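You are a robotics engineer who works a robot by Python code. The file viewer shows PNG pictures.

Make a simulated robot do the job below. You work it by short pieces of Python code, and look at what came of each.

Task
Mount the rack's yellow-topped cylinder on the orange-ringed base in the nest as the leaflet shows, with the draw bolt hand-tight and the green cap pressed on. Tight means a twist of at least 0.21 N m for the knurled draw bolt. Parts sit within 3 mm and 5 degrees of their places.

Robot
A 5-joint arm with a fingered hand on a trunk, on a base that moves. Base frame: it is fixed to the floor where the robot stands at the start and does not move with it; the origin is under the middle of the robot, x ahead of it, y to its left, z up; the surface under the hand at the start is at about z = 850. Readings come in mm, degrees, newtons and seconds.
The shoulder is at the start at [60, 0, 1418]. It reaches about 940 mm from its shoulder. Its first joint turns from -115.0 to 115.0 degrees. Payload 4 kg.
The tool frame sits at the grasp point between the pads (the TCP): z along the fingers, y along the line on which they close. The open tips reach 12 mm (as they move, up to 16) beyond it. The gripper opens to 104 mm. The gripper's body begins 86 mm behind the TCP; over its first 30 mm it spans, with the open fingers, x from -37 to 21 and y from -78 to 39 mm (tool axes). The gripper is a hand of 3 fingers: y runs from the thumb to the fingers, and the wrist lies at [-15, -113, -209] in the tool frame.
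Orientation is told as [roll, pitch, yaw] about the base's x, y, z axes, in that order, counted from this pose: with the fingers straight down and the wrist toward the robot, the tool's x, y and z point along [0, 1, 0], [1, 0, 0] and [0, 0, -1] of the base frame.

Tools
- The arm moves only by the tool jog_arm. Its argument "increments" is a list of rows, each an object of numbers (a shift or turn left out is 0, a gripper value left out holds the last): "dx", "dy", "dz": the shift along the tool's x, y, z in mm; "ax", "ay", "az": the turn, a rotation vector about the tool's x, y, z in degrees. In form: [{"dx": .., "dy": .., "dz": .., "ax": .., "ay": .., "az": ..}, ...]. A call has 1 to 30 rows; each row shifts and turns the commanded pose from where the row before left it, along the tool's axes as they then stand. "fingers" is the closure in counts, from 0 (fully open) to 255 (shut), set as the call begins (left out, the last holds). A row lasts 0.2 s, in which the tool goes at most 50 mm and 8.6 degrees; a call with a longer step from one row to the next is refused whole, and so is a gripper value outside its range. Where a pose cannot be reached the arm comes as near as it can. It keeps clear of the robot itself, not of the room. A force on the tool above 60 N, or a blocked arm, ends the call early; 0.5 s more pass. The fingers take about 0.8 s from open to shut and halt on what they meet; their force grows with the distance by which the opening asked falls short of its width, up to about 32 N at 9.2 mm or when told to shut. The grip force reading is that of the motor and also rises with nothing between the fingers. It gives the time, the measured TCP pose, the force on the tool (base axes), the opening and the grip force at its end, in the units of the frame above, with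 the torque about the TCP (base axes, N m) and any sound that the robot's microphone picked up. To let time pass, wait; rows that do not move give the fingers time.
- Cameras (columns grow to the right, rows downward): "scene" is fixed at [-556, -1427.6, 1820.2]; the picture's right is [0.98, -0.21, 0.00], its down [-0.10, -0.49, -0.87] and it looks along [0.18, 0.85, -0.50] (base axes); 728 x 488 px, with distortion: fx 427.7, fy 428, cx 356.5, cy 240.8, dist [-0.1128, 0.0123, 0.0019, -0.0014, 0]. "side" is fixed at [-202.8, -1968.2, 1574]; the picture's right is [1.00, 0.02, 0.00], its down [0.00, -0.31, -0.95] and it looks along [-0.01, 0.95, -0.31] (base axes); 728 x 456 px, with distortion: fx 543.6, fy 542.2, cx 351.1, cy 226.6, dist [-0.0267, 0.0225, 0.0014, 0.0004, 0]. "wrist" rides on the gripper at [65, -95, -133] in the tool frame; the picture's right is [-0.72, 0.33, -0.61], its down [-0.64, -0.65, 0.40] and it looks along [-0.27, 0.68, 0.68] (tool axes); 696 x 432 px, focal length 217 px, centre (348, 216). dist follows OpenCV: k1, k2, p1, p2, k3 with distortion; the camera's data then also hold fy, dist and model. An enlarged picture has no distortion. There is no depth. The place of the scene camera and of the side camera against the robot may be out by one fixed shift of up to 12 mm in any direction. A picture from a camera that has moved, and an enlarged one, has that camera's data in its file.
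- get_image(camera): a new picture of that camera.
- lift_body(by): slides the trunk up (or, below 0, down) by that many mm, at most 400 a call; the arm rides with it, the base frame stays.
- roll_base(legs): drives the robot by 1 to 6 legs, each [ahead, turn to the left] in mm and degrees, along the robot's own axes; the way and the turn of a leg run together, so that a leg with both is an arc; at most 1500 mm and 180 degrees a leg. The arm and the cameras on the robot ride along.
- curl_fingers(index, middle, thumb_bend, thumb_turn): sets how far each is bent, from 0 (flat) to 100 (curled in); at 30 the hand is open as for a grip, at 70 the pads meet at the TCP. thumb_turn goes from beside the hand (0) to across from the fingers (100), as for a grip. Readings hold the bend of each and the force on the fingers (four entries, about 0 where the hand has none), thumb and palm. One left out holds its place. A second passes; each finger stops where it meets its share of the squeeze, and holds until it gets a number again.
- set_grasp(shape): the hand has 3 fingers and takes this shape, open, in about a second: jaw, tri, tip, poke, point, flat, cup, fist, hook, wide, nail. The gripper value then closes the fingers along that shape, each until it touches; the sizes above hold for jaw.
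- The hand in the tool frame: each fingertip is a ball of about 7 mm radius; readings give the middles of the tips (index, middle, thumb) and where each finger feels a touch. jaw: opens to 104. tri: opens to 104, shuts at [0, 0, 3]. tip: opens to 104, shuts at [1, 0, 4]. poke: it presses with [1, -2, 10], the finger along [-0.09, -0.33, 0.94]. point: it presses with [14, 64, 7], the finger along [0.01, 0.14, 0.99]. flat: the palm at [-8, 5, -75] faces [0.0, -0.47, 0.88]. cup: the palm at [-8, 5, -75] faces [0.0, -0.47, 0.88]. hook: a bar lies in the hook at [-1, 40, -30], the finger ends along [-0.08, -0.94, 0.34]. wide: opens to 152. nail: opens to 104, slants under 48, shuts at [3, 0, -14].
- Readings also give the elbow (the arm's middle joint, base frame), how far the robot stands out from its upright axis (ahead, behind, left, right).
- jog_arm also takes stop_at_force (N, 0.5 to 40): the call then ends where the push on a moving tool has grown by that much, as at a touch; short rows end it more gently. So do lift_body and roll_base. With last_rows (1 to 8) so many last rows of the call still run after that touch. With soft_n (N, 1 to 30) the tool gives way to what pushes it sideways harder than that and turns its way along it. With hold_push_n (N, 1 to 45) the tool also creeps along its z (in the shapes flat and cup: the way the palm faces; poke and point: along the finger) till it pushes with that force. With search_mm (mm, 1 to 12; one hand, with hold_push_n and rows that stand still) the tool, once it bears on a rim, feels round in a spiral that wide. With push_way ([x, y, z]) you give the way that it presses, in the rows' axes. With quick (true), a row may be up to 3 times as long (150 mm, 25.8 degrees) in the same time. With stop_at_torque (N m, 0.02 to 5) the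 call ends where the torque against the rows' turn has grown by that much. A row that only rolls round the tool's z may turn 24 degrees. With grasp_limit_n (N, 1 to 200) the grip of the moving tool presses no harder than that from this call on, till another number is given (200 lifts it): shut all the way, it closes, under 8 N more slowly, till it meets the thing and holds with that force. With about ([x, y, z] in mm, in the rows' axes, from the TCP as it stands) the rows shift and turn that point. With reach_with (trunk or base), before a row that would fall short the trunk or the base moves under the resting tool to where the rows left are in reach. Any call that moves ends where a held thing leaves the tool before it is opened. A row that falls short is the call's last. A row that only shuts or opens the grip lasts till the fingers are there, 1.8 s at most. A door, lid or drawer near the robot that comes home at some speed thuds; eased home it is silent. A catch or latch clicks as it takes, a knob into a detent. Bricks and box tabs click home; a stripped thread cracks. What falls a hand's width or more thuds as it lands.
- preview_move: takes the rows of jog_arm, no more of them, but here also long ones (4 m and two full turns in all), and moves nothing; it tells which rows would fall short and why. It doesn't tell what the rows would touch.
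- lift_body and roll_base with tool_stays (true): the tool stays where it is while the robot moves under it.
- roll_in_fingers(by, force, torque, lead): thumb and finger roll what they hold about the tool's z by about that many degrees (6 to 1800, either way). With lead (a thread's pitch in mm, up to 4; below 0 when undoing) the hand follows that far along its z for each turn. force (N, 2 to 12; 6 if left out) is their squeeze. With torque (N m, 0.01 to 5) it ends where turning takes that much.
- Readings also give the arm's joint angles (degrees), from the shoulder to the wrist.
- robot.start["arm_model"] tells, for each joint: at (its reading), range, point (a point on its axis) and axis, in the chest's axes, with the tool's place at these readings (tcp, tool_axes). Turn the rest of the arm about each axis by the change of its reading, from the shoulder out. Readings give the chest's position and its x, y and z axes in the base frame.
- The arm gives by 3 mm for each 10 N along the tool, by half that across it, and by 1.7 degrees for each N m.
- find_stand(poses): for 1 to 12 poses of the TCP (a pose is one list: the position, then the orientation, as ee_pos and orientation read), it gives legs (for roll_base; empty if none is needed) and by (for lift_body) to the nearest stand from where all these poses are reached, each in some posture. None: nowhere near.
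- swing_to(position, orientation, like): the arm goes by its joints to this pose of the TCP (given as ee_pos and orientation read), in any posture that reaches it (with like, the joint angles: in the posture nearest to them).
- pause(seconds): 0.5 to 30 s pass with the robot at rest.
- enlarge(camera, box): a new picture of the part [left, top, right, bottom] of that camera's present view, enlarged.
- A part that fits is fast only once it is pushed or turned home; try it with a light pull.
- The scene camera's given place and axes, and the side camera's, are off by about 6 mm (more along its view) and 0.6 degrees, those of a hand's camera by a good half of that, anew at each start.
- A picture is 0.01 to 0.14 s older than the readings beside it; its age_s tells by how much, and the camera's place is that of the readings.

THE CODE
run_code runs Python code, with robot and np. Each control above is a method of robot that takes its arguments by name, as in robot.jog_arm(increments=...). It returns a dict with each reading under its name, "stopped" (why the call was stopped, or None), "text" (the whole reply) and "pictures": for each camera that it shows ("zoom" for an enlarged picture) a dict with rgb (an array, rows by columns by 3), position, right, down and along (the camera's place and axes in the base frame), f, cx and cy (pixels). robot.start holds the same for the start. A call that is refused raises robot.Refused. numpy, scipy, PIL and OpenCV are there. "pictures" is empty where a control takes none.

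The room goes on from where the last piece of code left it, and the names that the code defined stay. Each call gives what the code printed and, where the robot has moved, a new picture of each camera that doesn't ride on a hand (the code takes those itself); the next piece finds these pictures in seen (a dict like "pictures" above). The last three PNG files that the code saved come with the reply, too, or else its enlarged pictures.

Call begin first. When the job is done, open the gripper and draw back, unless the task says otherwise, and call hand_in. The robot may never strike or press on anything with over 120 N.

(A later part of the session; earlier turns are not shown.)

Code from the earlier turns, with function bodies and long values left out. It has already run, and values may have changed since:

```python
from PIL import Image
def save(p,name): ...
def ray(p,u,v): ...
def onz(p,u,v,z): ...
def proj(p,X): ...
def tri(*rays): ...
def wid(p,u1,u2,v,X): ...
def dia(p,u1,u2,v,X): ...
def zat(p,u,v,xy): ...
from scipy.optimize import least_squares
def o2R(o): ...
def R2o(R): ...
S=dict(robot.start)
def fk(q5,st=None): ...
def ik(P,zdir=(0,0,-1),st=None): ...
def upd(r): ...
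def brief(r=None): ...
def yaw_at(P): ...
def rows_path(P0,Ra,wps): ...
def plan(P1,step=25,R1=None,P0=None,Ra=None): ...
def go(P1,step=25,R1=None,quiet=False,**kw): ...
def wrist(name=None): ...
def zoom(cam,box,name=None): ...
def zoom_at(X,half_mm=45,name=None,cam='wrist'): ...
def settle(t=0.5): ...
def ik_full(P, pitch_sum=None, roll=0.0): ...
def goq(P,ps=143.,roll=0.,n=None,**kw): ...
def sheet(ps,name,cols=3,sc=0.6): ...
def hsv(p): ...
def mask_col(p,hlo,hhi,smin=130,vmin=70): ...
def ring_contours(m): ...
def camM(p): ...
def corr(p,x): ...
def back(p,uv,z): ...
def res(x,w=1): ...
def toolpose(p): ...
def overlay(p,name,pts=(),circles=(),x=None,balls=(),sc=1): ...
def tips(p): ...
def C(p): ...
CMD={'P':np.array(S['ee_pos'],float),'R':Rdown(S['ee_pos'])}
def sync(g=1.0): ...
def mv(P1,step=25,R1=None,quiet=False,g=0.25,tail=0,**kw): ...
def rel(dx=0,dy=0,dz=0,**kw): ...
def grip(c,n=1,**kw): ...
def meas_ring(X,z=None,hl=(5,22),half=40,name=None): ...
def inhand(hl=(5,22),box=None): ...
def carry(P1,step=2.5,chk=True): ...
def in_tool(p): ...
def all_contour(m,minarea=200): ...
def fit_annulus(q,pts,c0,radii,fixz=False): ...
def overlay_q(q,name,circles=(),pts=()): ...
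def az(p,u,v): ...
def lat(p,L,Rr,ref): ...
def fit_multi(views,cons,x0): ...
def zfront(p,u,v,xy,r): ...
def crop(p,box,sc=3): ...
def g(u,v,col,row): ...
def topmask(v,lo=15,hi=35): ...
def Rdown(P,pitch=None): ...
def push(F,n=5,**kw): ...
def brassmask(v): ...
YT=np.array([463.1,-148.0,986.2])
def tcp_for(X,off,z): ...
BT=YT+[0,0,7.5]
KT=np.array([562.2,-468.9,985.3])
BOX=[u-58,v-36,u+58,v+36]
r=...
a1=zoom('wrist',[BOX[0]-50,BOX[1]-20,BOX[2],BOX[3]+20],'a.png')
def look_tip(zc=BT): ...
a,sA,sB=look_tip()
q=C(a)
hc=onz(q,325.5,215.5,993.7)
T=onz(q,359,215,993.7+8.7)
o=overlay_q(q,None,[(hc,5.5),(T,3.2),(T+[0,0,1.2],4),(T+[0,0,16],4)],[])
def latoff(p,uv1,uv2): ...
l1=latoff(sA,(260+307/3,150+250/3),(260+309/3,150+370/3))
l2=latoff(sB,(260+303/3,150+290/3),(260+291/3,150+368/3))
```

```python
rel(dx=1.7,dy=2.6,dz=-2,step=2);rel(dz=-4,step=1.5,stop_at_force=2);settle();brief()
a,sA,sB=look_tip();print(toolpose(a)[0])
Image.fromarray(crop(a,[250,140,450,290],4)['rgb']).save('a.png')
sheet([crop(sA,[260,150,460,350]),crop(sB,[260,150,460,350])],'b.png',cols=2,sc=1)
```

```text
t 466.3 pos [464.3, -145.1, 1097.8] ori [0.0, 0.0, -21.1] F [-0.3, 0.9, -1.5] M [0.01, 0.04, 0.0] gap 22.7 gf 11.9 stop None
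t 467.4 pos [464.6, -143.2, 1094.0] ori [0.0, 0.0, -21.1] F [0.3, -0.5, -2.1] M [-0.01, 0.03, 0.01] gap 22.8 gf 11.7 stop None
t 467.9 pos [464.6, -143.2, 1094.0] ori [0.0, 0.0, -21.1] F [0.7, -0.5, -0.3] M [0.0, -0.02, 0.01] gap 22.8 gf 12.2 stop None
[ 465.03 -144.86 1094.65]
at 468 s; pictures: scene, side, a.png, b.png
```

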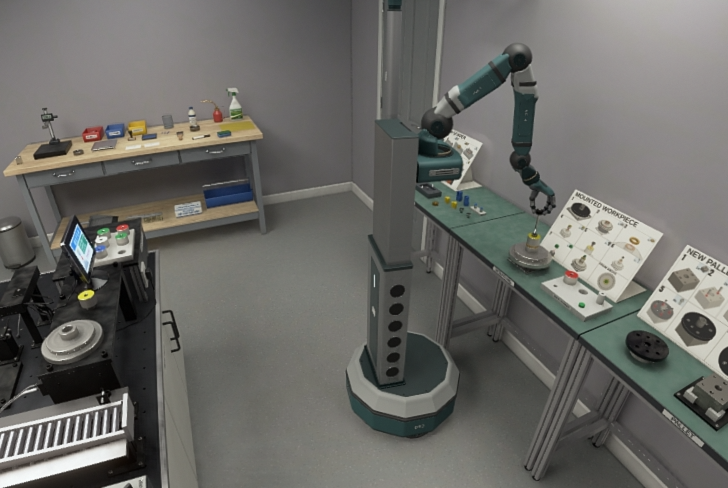

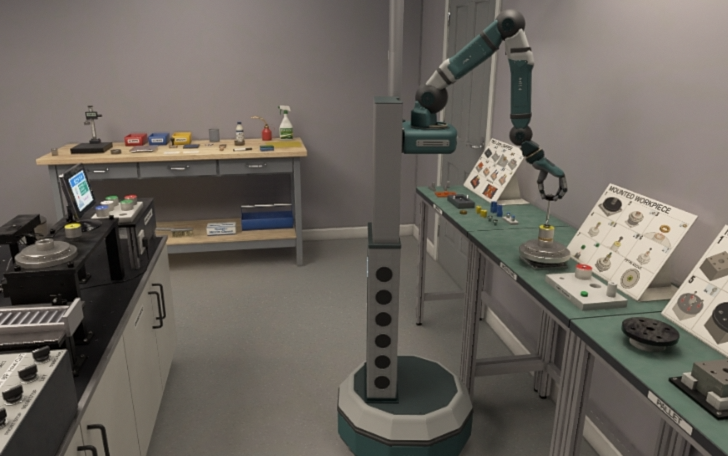

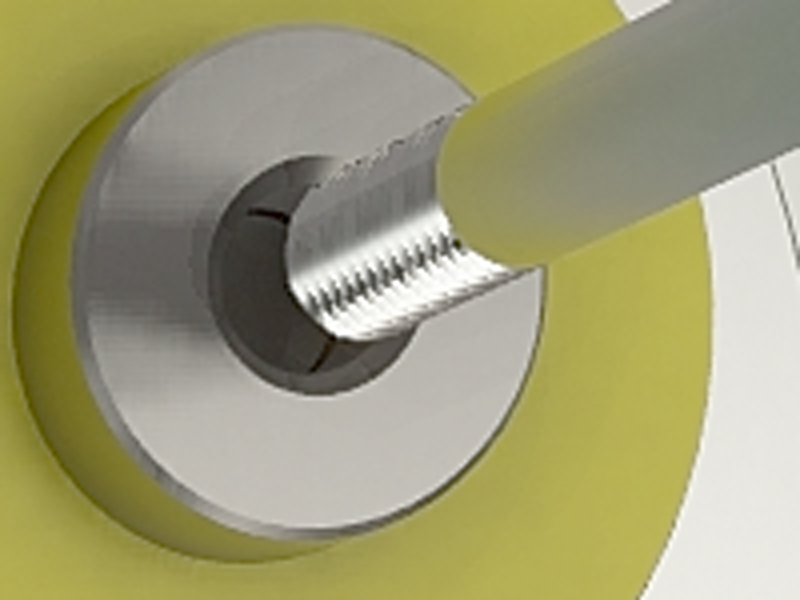

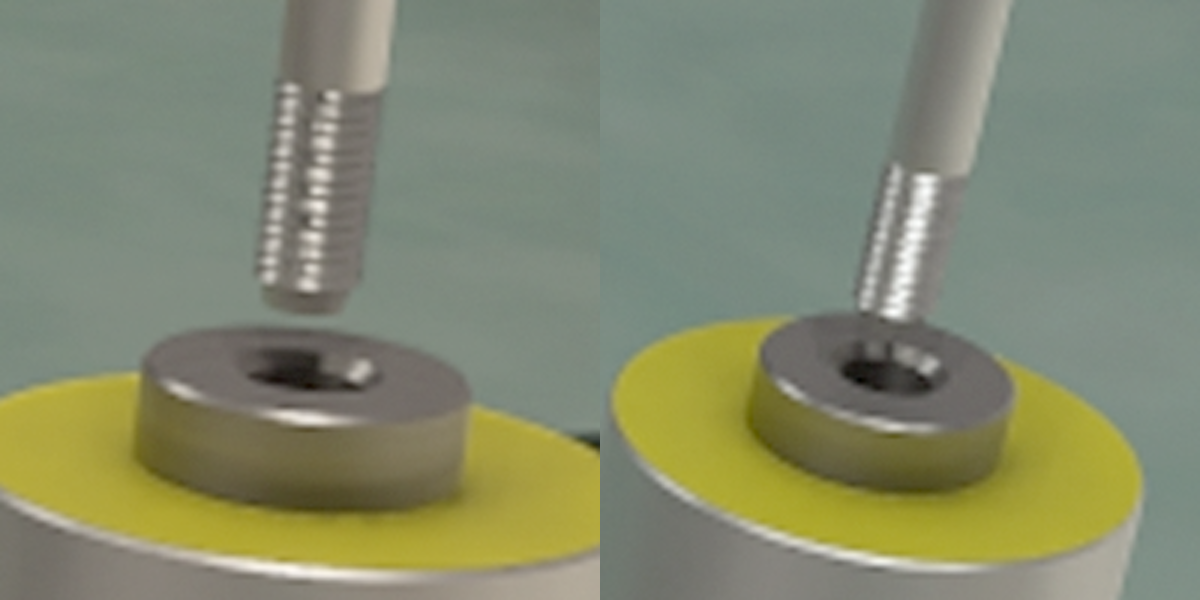

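```python
r=rel(dx=0.3,dy=-0.2,dz=-14,step=1,stop_at_force=2.5);settle();brief()
a,sA,sB=look_tip();print(toolpose(a)[0])
sheet([crop(sA,[260,150,460,350]),crop(sB,[260,150,460,350])],'b.png',cols=2,sc=0.7)
if not r['stopped']:
    print(CMD['P'])
    r=rel(dx=-1.0,dy=-1.8,dz=-28,step=1.5,stop_at_force=3);settle();brief();print(toolpose(wrist())[0])
zoom('side',[515,190,585,245],'c.png');
```

```text
t 471.1 pos [463.0, -143.8, 1081.1] ori [0.0, -0.1, -21.2] F [-0.1, -0.9, -1.5] M [-0.02, 0.0, 0.01] gap 22.8 gf 12.5 stop None
t 471.6 pos [463.0, -143.8, 1081.1] ori [0.0, -0.1, -21.2] F [0.2, 1.0, -1.9] M [0.0, -0.04, 0.01] gap 22.8 gf 11.8 stop None
[ 464.85 -145.05 1080.7 ]
[ 465.1 -145.6 1079. ]
t 475.8 pos [463.2, -146.5, 1050.7] ori [-0.2, 0.0, -21.3] F [0.3, 0.6, -1.2] M [0.04, 0.0, -0.02] gap 22.3 gf 12.3 stop None
t 476.3 pos [463.1, -146.5, 1050.8] ori [-0.2, -0.1, -21.3] F [0.4, 0.2, -1.7] M [0.01, 0.02, 0.0] gap 22.3 gf 12.4 stop None
[ 464.59 -146.86 1051.49]
at 476 s; pictures: scene, side, b.png, c.png
```

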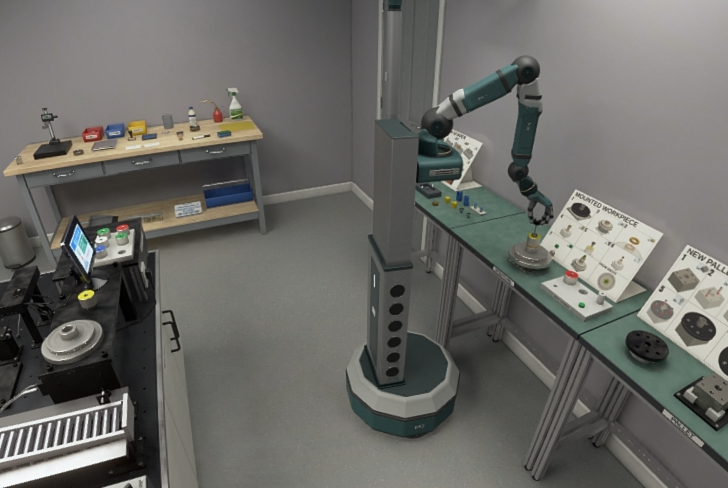

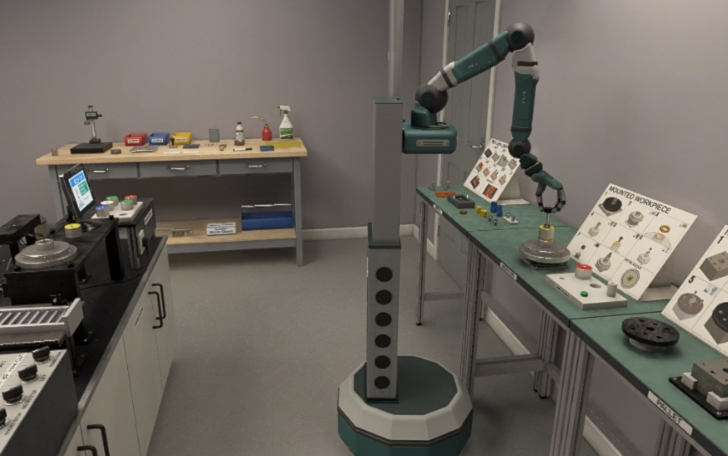

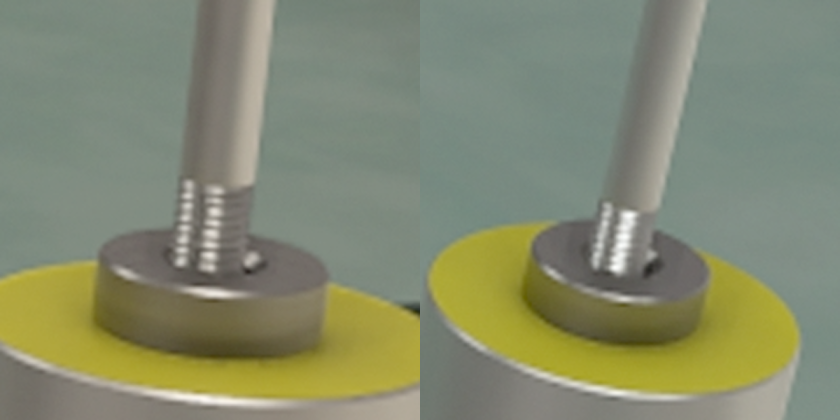

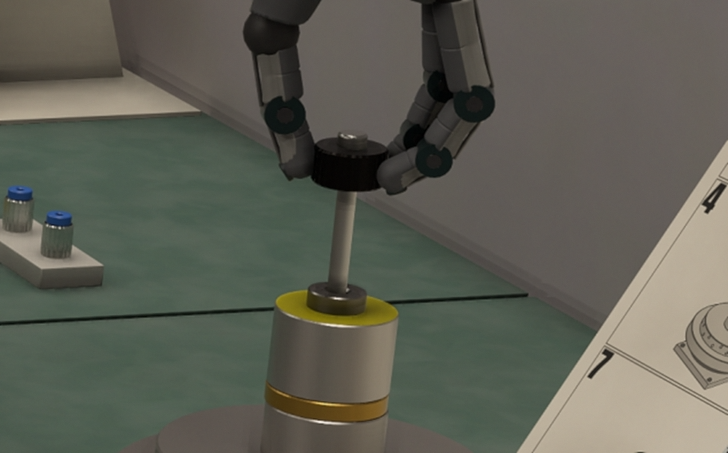

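```python
r=rel(dx=-0.5,dy=-0.3,dz=-28,step=2,stop_at_force=3)
if not r['stopped']: r=rel(dz=-22,step=1,stop_at_force=3)
settle();brief();print(toolpose(wrist())[0])
sK0=zoom('side',[532,210,562,230],'c.png');
```

```text
t 479.6 pos [463.8, -146.9, 1024.7] ori [-0.1, 0.0, -21.1] F [-0.1, -0.6, -0.9] M [0.0, 0.03, -0.04] gap 22.8 gf 12.4 stop None
t 483.4 pos [465.2, -146.0, 1009.9] ori [-0.1, -0.1, -21.1] F [2.6, -0.6, -3.4] M [-0.01, -0.05, 0.03] gap 22.8 gf 12.4 stop stopped in row 16: the force on the tool changed by as much as was asked; the commanded pose now lies on the row's line, as far along as the tool got
t 483.9 pos [465.2, -146.0, 1009.9] ori [-0.1, -0.1, -21.1] F [3.6, -1.7, -3.9] M [0.01, -0.04, -0.03] gap 22.8 gf 11.9 stop None
[ 465.01 -147.51 1008.63]
at 484 s; pictures: scene, side, c.png
```

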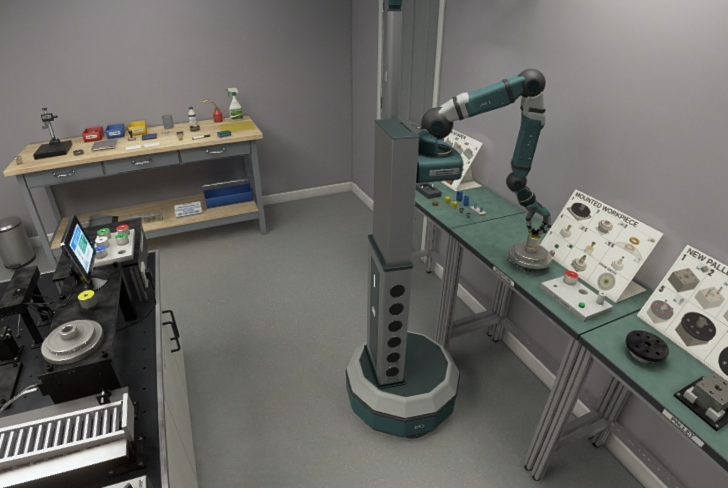

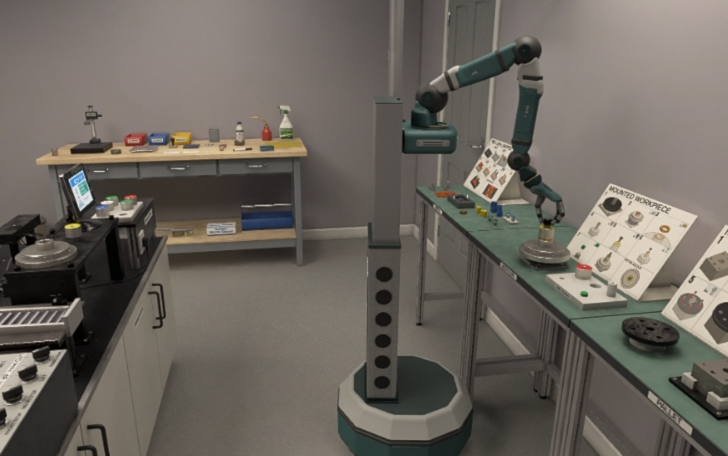

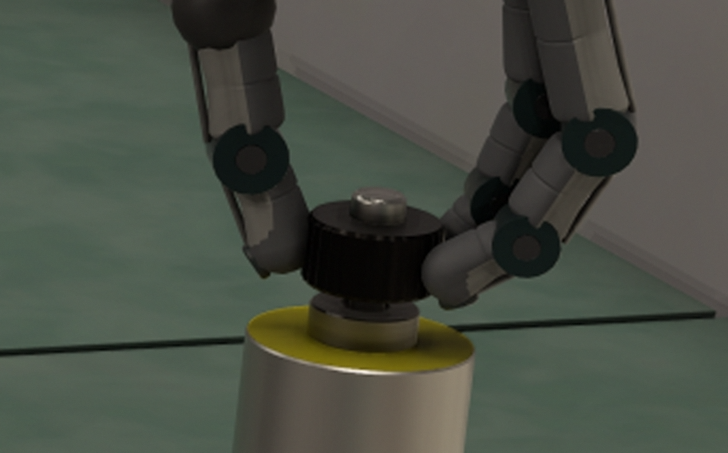

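```python
rel(dx=0.6,dy=-0.3,dz=-0.8,tail=2)
grip(135,n=3)
sK1=zoom('side',[532,210,562,230])
sync(1);CMD['R']=Rdown(CMD['P'])
rel(dz=40,step=10,quiet=True)
KV=[];K2=np.array([464.3,-147.6,1020.])
for P in([470,-205,1070],[445,-195,1060],[455,-185,1075]):
    mv(P,quiet=True);settle();KV.append(zoom_at(K2-[0,0,12],25))
sheet([overlay_q(C(v),None,[(K2,4.8),(K2-[0,0,6.3],14.5),(np.r_[K2[:2],986.2],24.3)],[K2]) for v in KV],'a.png',cols=2,sc=1)
sK2=zoom('side',[532,210,562,230])
sheet([crop(sK1,[230,160,490,390],2),crop(sK2,[230,160,490,390],2)],'b.png',cols=2,sc=1)
```

```text
t 484.6 pos [465.2, -146.0, 1009.9] ori [-0.1, -0.1, -21.1] F [2.8, 0.2, -2.7] M [-0.03, -0.03, -0.05] gap 22.8 gf 12.4 stop None
t 486.2 pos [463.9, -146.1, 1009.2] ori [-0.1, 0.0, -21.1] F [0.1, 0.3, 1.7] M [-0.05, 0.0, 0.01] gap 47.8 gf 0.1 stop None
  tips [[8.9, 32.1, 4.0], [-8.6, 32.0, 4.0], [-0.6, -32.0, 3.1]] ff [0.0, 0.0, 0.1, 0.0, 0.1, 0.1] touch None
at 491 s; pictures: scene, side, a.png, b.png
```

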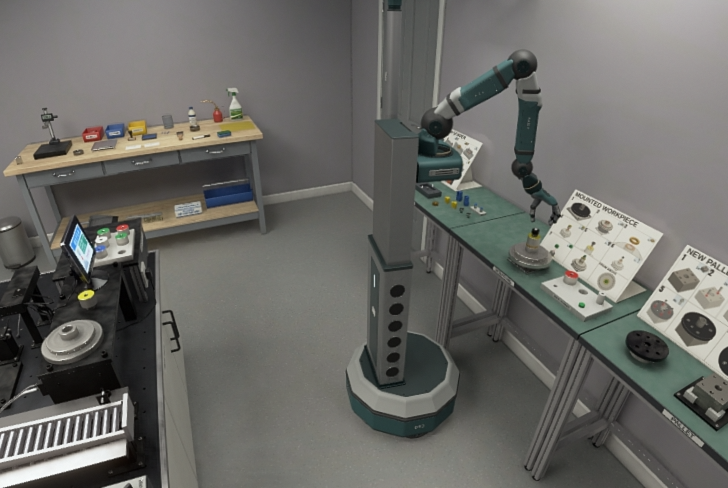

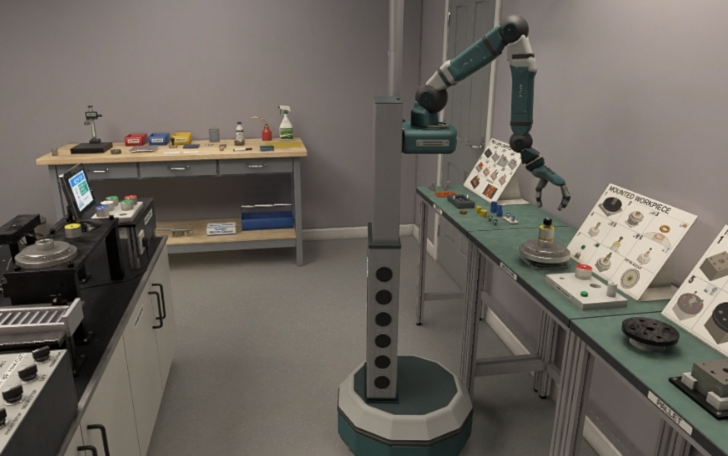

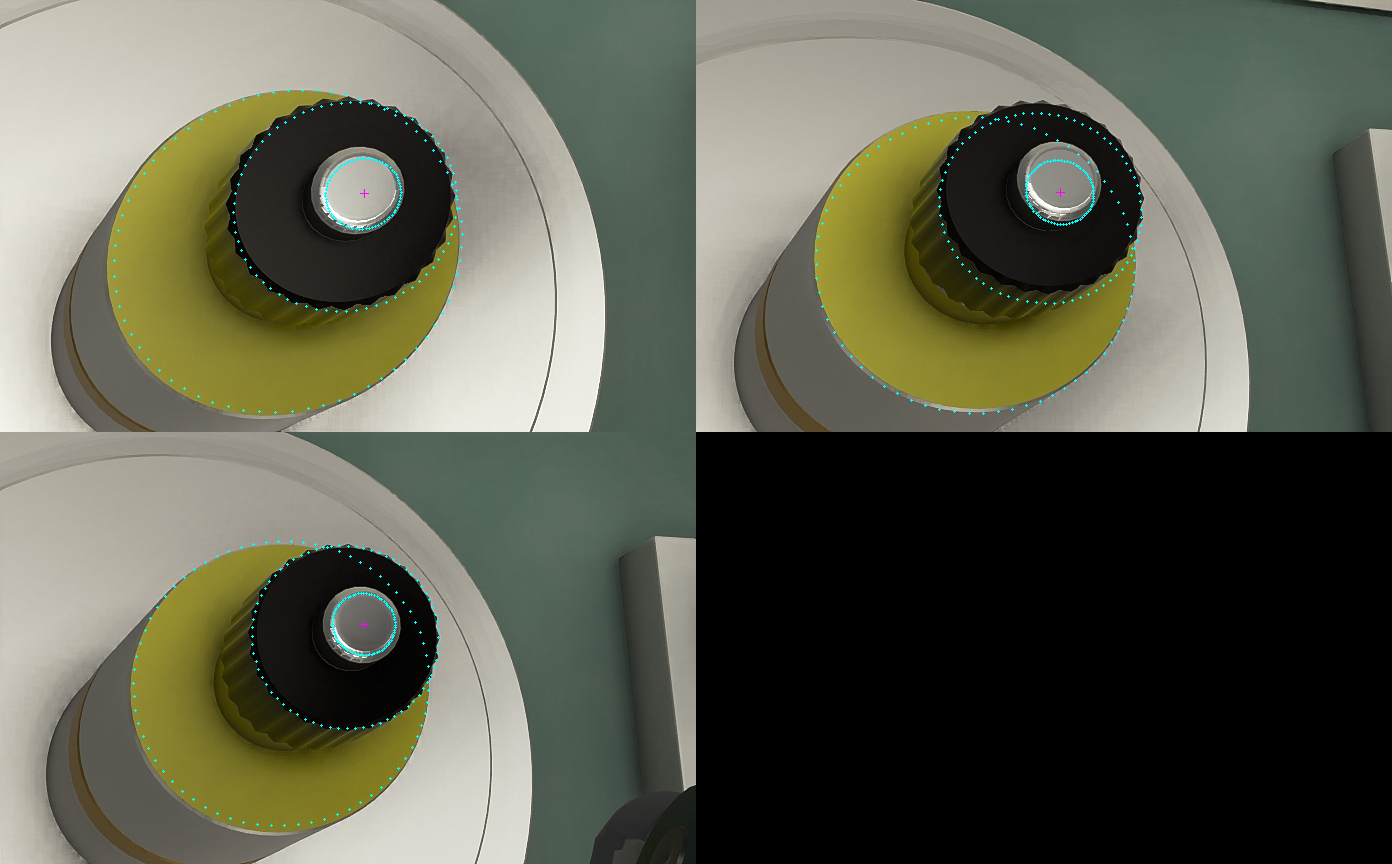

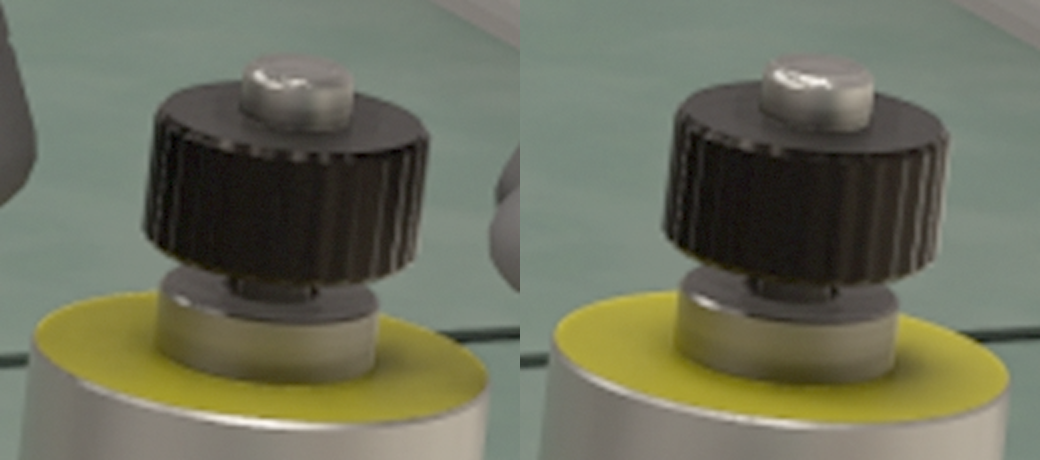

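```python
K2=np.array([464.7,-147.4,1020.])
upd(robot.set_grasp(shape='tip'))
grip(145,n=4,grasp_limit_n=200)
mv([K2[0],K2[1],1045],quiet=True);mv([K2[0],K2[1],1010],step=5,stop_at_force=3);settle();brief();print(toolpose(wrist())[0])
s0=zoom('side',[532,210,562,230])
r=upd(robot.roll_in_fingers(by=360,lead=1.25,torque=0.25));print(r['text'])
s1=zoom('side',[532,210,562,230])
sheet([crop(s0,[200,130,520,390],2),crop(s1,[200,130,520,390],2)],'b.png',cols=2,sc=1)
```

```text
t 494.2 pos [454.6, -185.7, 1075.4] ori [-0.1, 0.1, -26.5] F [-0.6, 0.1, 0.3] M [0.01, -0.03, -0.01] gap 44.3 gf 0.0 stop None
  tips [[-0.7, 28.9, 4.2], [-9.5, -4.8, -47.1], [0.1, -30.9, 3.4]] ff [0.0, 0.0, 0.0, 0.0, 0.1, 0.1] touch None
t 497.0 pos [465.8, -146.6, 1010.0] ori [0.1, -0.1, -21.4] F [0.4, 0.3, -0.8] M [-0.01, -0.02, 0.0] gap 44.3 gf 0.1 stop None
t 497.5 pos [465.7, -146.6, 1010.0] ori [0.1, -0.1, -21.4] F [-0.4, -0.3, 0.1] M [0.02, 0.0, 0.0] gap 44.3 gf 0.1 stop None
[ 464.64 -149.   1009.55]
time_s: 520.6
ee_pos: [465.8, -147.5, 1008.2]
orientation: [0.1, -0.1, -21.4]
contact_force: [-0.6, 0.1, -0.6]
mean force: [0.13, -0.31, 0.02]
moment: [0.0, -0.01, -0.01]
finger_gap: 29.6
grasp_force: 0.1
shape: tip
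bend: [57.0, 95.0, 63.0, 100.0]
finger forces: [0.0, 0.0, 0.1, 0.0, 0.1, 0.0]
fingertips: [[8.0, 22.9, 4.1], [-8.5, -3.2, -51.8], [-7.6, -22.1, 3.7]]
joint angles: [21.1, 56.5, 0.0, 127.8, 0.0, -41.3, 0.0]
elbow: [342.8, -118.1, 1573.4]
trunk travel left (down, up): [-931.0, 59.0]
robot x, y, heading: [4.3, -4.5, -0.5]
stands out: [515.0, 286.0, 326.0, 326.0]
chest position: [1.1, -3.9, 1417.9]
chest axes: [[1.0, -0.0067, 0.0], [0.0067, 1.0, 0.0], [0.0, 0.0, 1.0]]
fingers rolled: 362.0
strokes: 10
at 521 s; pictures: scene, side, b.png
```

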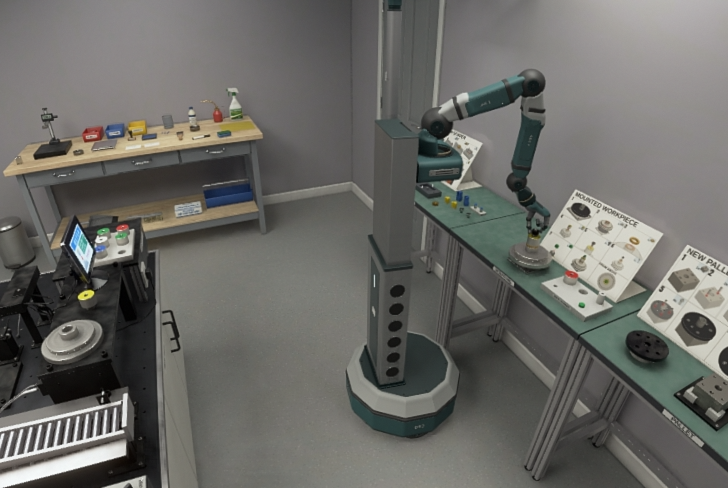

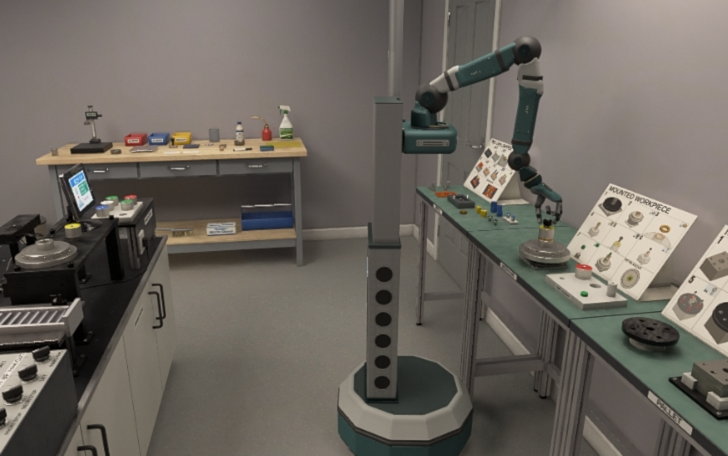

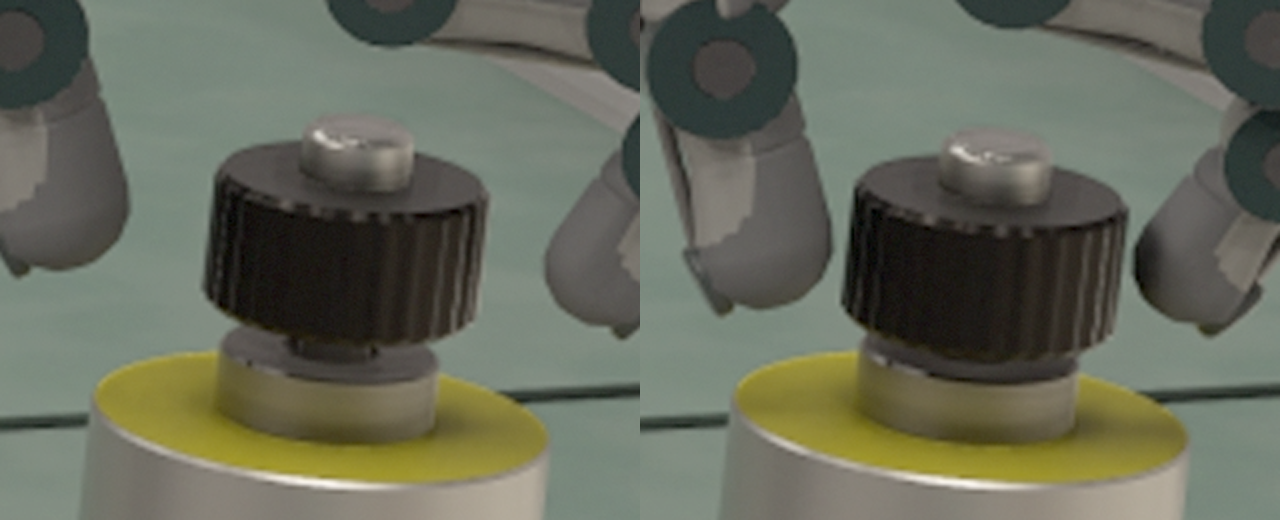

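```python
r=upd(robot.roll_in_fingers(by=720,lead=1.4,torque=0.27));print(r['text'])
s2=zoom('side',[532,210,562,230])
sheet([crop(s1,[200,130,520,390],2),crop(s2,[200,130,520,390],2)],'b.png',cols=2,sc=1)
```

```text
time_s: 560.6
ee_pos: [464.7, -147.8, 1006.2]
orientation: [0.1, -0.1, -21.4]
contact_force: [-0.6, -0.2, -0.9]
mean force: [-1.01, -0.05, -0.19]
moment: [-0.01, -0.01, 0.02]
finger_gap: 29.5
grasp_force: 0.0
shape: tip
bend: [57.0, 95.0, 63.0, 100.0]
finger forces: [0.1, 0.0, 0.0, 0.1, 0.1, 0.0]
fingertips: [[6.8, 23.8, 4.6], [-7.8, -3.4, -50.4], [-6.9, -22.6, 3.9]]
joint angles: [21.2, 57.0, 0.0, 127.5, 0.0, -41.5, -0.1]
elbow: [344.2, -119.6, 1572.7]
trunk travel left (down, up): [-931.0, 59.0]
robot x, y, heading: [4.3, -4.5, -0.5]
stands out: [516.0, 286.0, 326.0, 326.0]
chest position: [1.1, -4.0, 1417.9]
chest axes: [[1.0, -0.0068, 0.0], [0.0068, 1.0, 0.0], [0.0, 0.0, 1.0]]
fingers rolled: 721.0
strokes: 19
at 561 s; pictures: scene, side, b.png
```

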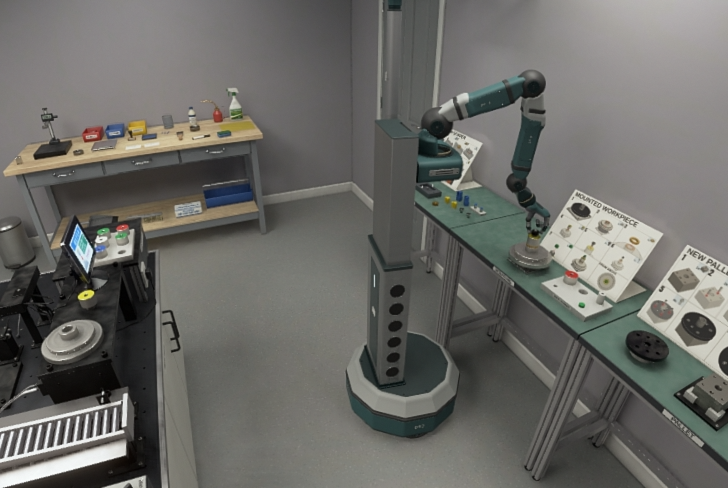

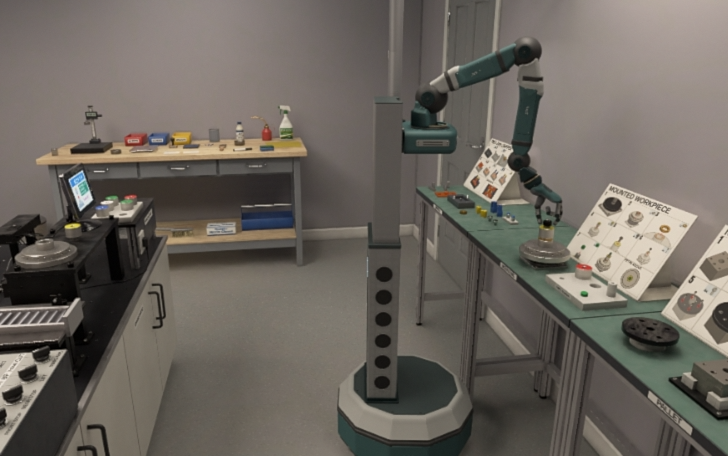

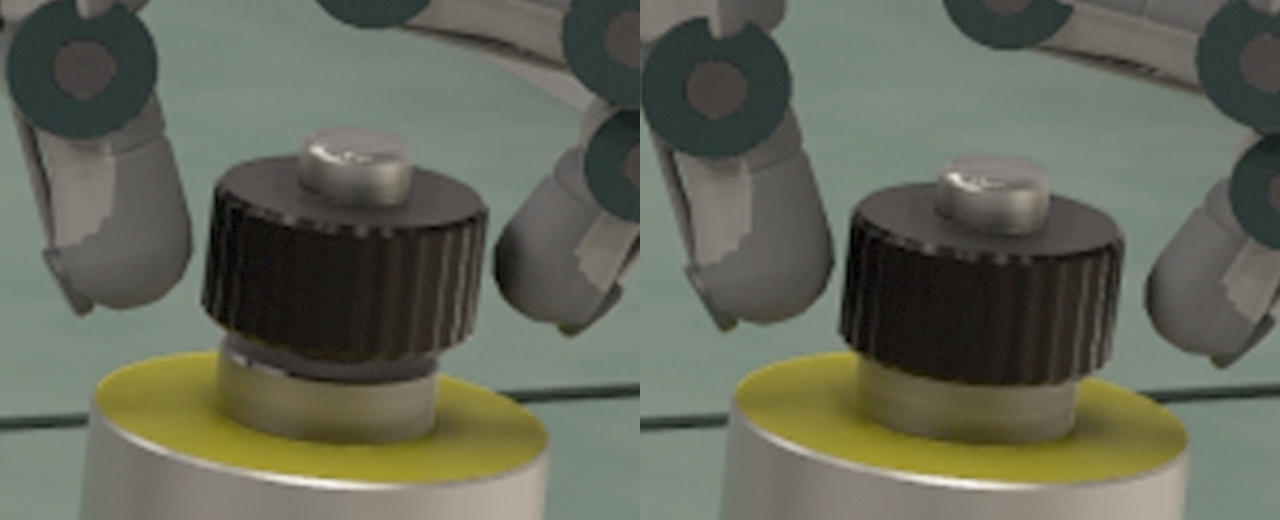

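```python
r=upd(robot.roll_in_fingers(by=540,lead=1.4,torque=0.27));print(r['text'])
s3=zoom('side',[532,210,562,230])
sheet([crop(s2,[200,130,520,390],2),crop(s3,[200,130,520,390],2)],'b.png',cols=2,sc=1)
```

```text
time_s: 574.1
ee_pos: [465.3, -148.1, 1004.0]
orientation: [0.1, -0.1, -21.4]
contact_force: [1.5, -0.5, 0.6]
mean force: [1.29, -0.18, 0.11]
moment: [0.0, -0.03, -0.01]
finger_gap: 24.3
grasp_force: 9.0
shape: tip
bend: [60.0, 100.0, 61.0, 100.0]
finger forces: [9.6, 0.0, 0.0, 0.1, 8.1, 0.0]
fingertips: [[0.0, 19.8, 4.3], [-8.0, -3.0, -58.5], [-0.3, -19.9, 2.9]]
touch: [[0.1, 15.7, 4.5], -, [0.6, -14.1, 3.0]]
joint angles: [21.1, 57.2, 0.0, 127.3, 0.0, -41.5, 0.0]
elbow: [347.4, -116.5, 1571.0]
trunk travel left (down, up): [-931.0, 59.0]
robot x, y, heading: [4.3, -4.5, -0.5]
stands out: [511.0, 286.0, 326.0, 326.0]
chest position: [1.5, -4.0, 1417.9]
chest axes: [[1.0, -0.0068, -0.0003], [0.0068, 1.0, 0.0], [0.0003, 0.0, 1.0]]
fingers rolled: 70.0
strokes: 2
stopped: the wrist has no room to roll
at 574 s; pictures: scene, side, b.png
```

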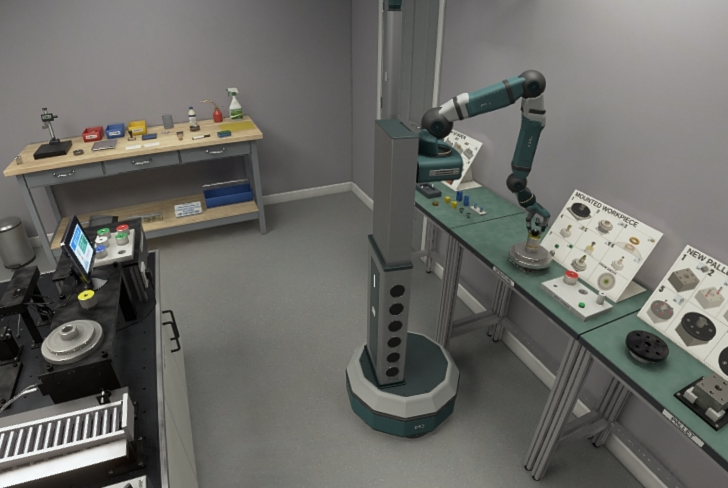

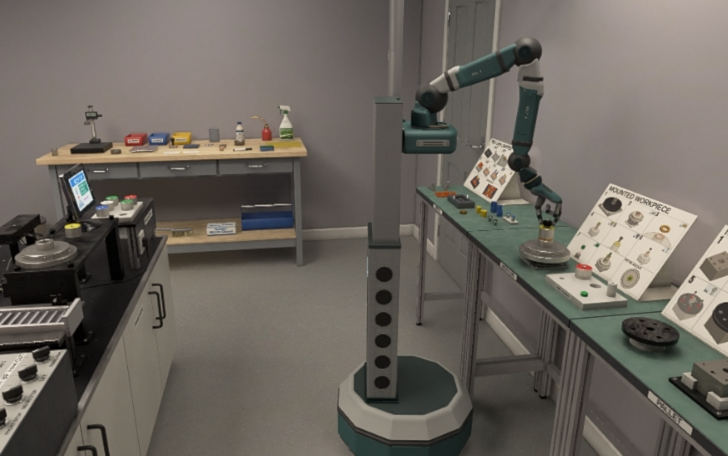

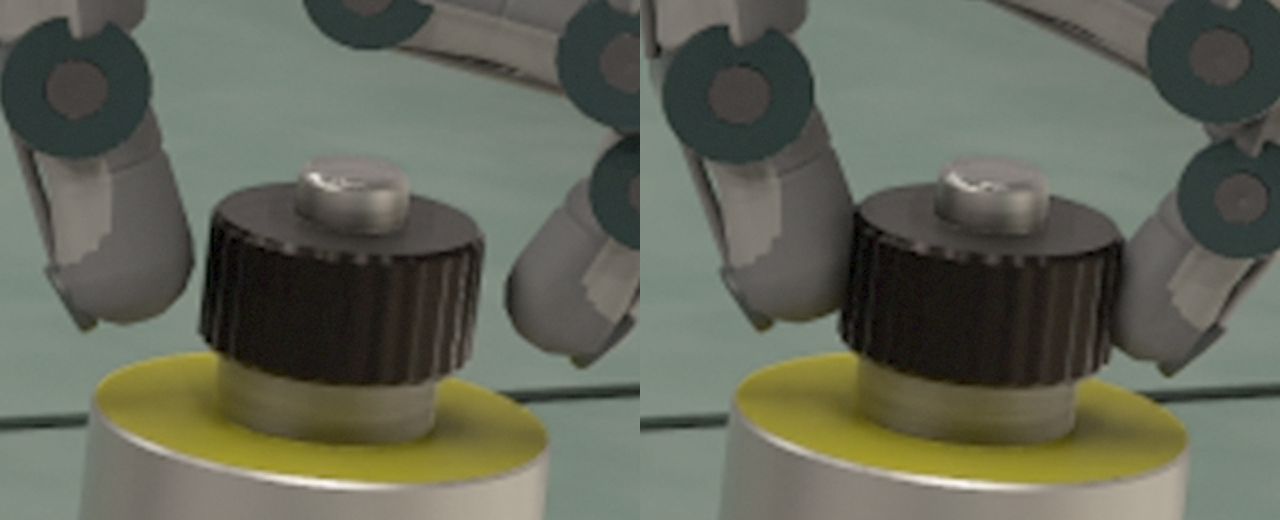

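```python
def pose_roll(piv,roll,off=np.array([0,0,3.5])):
    def f(q):
        p,R=fk([q[0],q[1],q[2],q[3],roll]);return np.r_[p+R@off-piv,200*R[2,1]]
    s=least_squares(f,[20,57,127,-41]);return fk(list(s.x)+[roll])
def meanM(n=6):
    Ms=[];Fs=[]
    for i in range(n):
        r=settle(0.5);Ms.append(r['moment']);Fs.append(r['contact_force'])
    return np.mean(Ms,0),np.mean(Fs,0)
grip(150,n=3,grasp_limit_n=200)
M0,F0=meanM(8);print('zero',M0*1000,F0)
sync(1);CMD['R']=Rdown(CMD['P']);print(CMD['P'])
mv([464.8,-147.7,1004.5],step=2,g=0)
PIV=CMD['P']-[0,0,3.5];ROLL={'r':0.}
def roll_to(rl,step=2.5,**kw):
    n=int(max(1,np.ceil(abs(rl-ROLL['r'])/step)))
    wps=[pose_roll(PIV,ROLL['r']+(rl-ROLL['r'])*i/n) for i in range(1,n+1)]
    P0,Ra=pose_roll(PIV,ROLL['r'])
    r=upd(robot.jog_arm(increments=rows_path(P0,Ra,wps),**kw))
    ROLL['r']=rl;CMD['P'],CMD['R']=wps[-1];return r
r=roll_to(-10);brief();print(S['joint angles'])
grip(255,n=6,grasp_limit_n=200)
M,F=meanM(4);print((M-M0)*1000,F,S['grasp_force'])
pp=wrist();u,v=proj(C(pp),toolpose(pp)[0])[0];BOX=[u-58,v-36,u+58,v+36]
a0=zoom('wrist',BOX,'a.png');s4=zoom('side',[532,210,562,230],'b.png')
```

```text
t 575.7 pos [464.9, -148.1, 1004.4] ori [0.1, -0.1, -21.4] F [0.0, 1.1, 0.2] M [0.01, -0.01, -0.01] gap 41.7 gf 0.2 stop None
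  tips [[-0.8, 28.9, 4.1], [-7.3, -3.8, -47.3], [0.6, -30.3, 2.4]] ff [0.0, 0.0, 0.1, 0.0, 0.0, 0.1] touch None
zero [-3.75  7.5   2.5 ] [-0.01 -0.01 -0.15]
[ 464.9 -148.1 1004.4]
t 580.0 pos [464.9, -148.1, 1004.4] ori [0.1, -0.1, -21.4] F [0.3, -0.2, 0.2] M [0.02, 0.01, -0.01] gap 41.7 gf 0.0 stop None
t 581.2 pos [465.4, -147.6, 1006.4] ori [-6.1, -0.2, -12.6] F [-0.1, -0.3, 0.6] M [0.01, 0.02, 0.0] gap 41.7 gf 0.1 stop None
[20.2, 56.9, 0.0, 127.5, 0.0, -41.9, -10.1]
t 583.5 pos [465.6, -147.4, 1006.0] ori [-6.1, -0.3, -12.6] F [1.1, -1.0, -0.2] M [-0.01, -0.07, 0.06] gap 18.5 gf 32.3 stop None
  tips [[-0.6, 18.7, 4.3], [-8.1, -3.1, -58.3], [-0.5, -18.7, 2.9]] ff [32.1, 0.1, 0.0, 0.0, 30.3, 0.0] touch [[0.5, 14.9, 4.2], None, [-0.1, -14.3, 2.7]]
[ -21.25 -102.5    50.  ] [ 1.52 -2.12 -0.1 ] 32.3
at 586 s; pictures: scene, side, a.png, b.png
```

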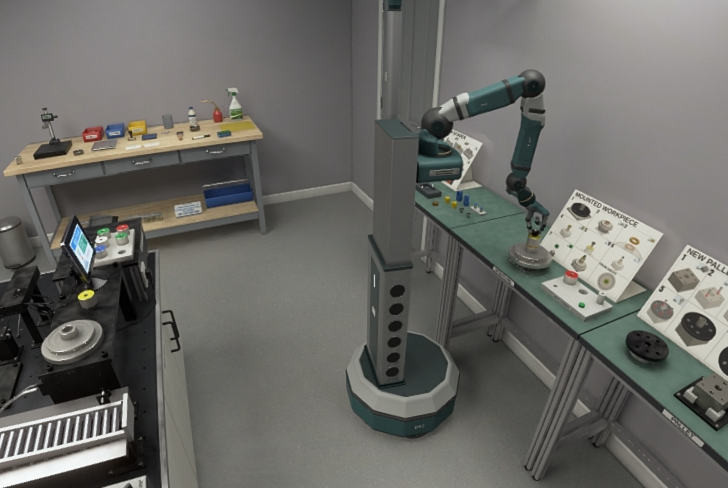

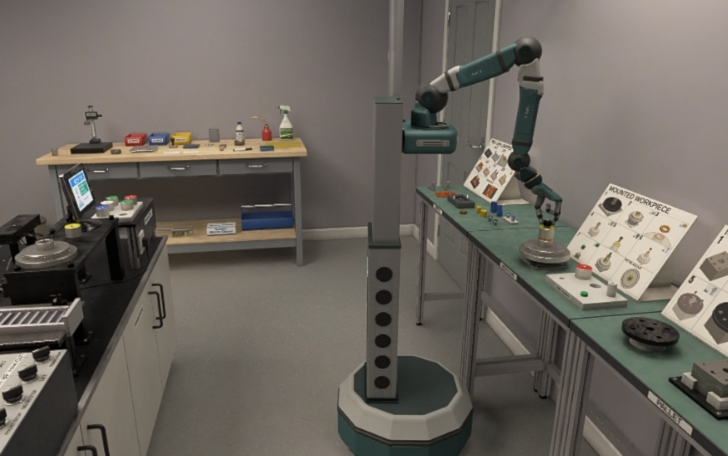

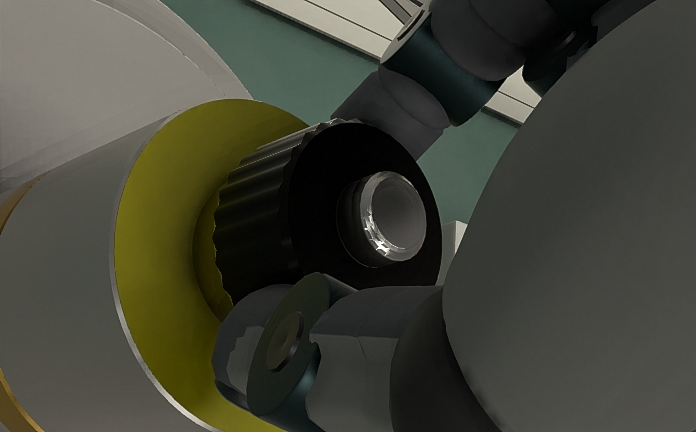

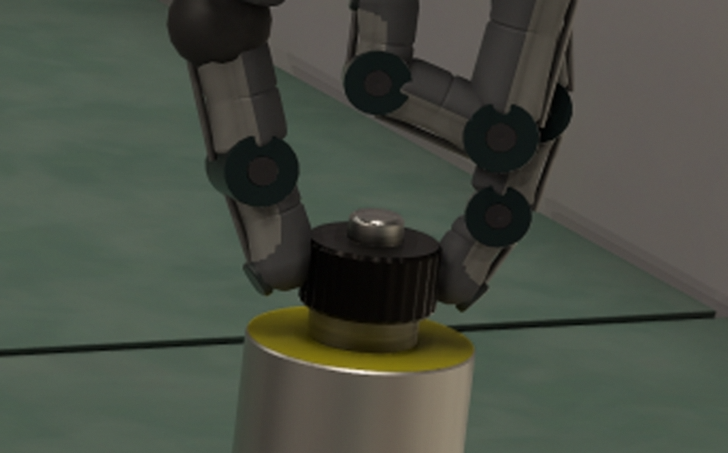

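```python
KS=[zoom('side',[532,210,562,230])]
def twist(limit=0.27,rmax=14,step=2):
    while ROLL['r']<rmax:
        r=roll_to(ROLL['r']+step);M,F=meanM(4)
        print(ROLL['r'],'yaw',S['orientation'][2],'M',np.round((M-M0)*1000),'F',F,'gf',S['grasp_force'],S['fingertips'][0],S['fingertips'][2],r['stopped'],r.get('sound'))
        if (M-M0)[2]>limit or r['stopped'] or np.linalg.norm(F)>12: break
twist()
KS.append(zoom('side',[532,210,562,230]))
sheet([crop(k,[200,130,520,390],2) for k in KS],'b.png',cols=2,sc=1);a1=zoom('wrist',BOX,'a.png')
```

```text
-8 yaw -14.1 M [ -54. -103.   78.] F [ 1.9 -3.9  0. ] gf 32.0 [-0.6, 18.7, 4.3] [0.8, -18.7, 3.3] None None
-6 yaw -15.9 M [-34. -70. 100.] F [ 1.48 -2.97  0.1 ] gf 32.4 [-0.6, 18.7, 4.3] [0.8, -18.7, 3.3] None None
-4 yaw -17.7 M [-49. -60. 140.] F [ 1.75 -3.4  -0.4 ] gf 32.0 [-0.6, 18.7, 4.3] [-0.1, -18.7, 1.9] None None
-2 yaw -19.0 M [-56. -55. 180.] F [ 1.62 -3.85 -0.2 ] gf 31.8 [0.0, 17.9, 3.9] [1.4, -19.4, 3.7] None None
0 yaw -20.9 M [-54. -38. 192.] F [ 1.52 -3.33 -0.  ] gf 32.0 [0.0, 17.9, 3.9] [1.4, -19.4, 3.7] None None
2 yaw -22.8 M [-69. -50. 185.] F [ 1.78 -3.78 -0.03] gf 32.1 [0.0, 17.9, 3.9] [1.4, -19.4, 3.7] None None
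4 yaw -24.7 M [-96. -52. 208.] F [ 1.32 -4.45  0.15] gf 31.6 [0.0, 17.9, 3.9] [1.4, -19.4, 3.7] None None
6 yaw -26.4 M [-111.  -55.  202.] F [ 4.   -3.1   0.05] gf 31.7 [-0.2, 19.2, 4.2] [1.0, -19.3, 2.6] None None
8 yaw -28.0 M [-124.  -88.  222.] F [ 3.48 -4.65  0.33] gf 32.3 [0.0, 17.6, 3.9] [1.0, -19.3, 2.6] None None
10 yaw -29.9 M [-111.  -80.  200.] F [ 4.25 -0.48  0.4 ] gf 32.1 [-0.6, 19.0, 4.3] [1.0, -19.3, 2.6] None None
12 yaw -31.3 M [-76. -38. 185.] F [ 4.53  0.53 -0.1 ] gf 32.2 [-0.1, 17.5, 4.1] [1.2, -19.6, 3.4] None None
14 yaw -33.3 M [-101.  -40.  212.] F [4.5  0.12 0.03] gf 32.0 [-0.1, 17.5, 4.1] [0.4, -19.0, 3.4] None None
at 616 s; pictures: scene, side, b.png, a.png
```

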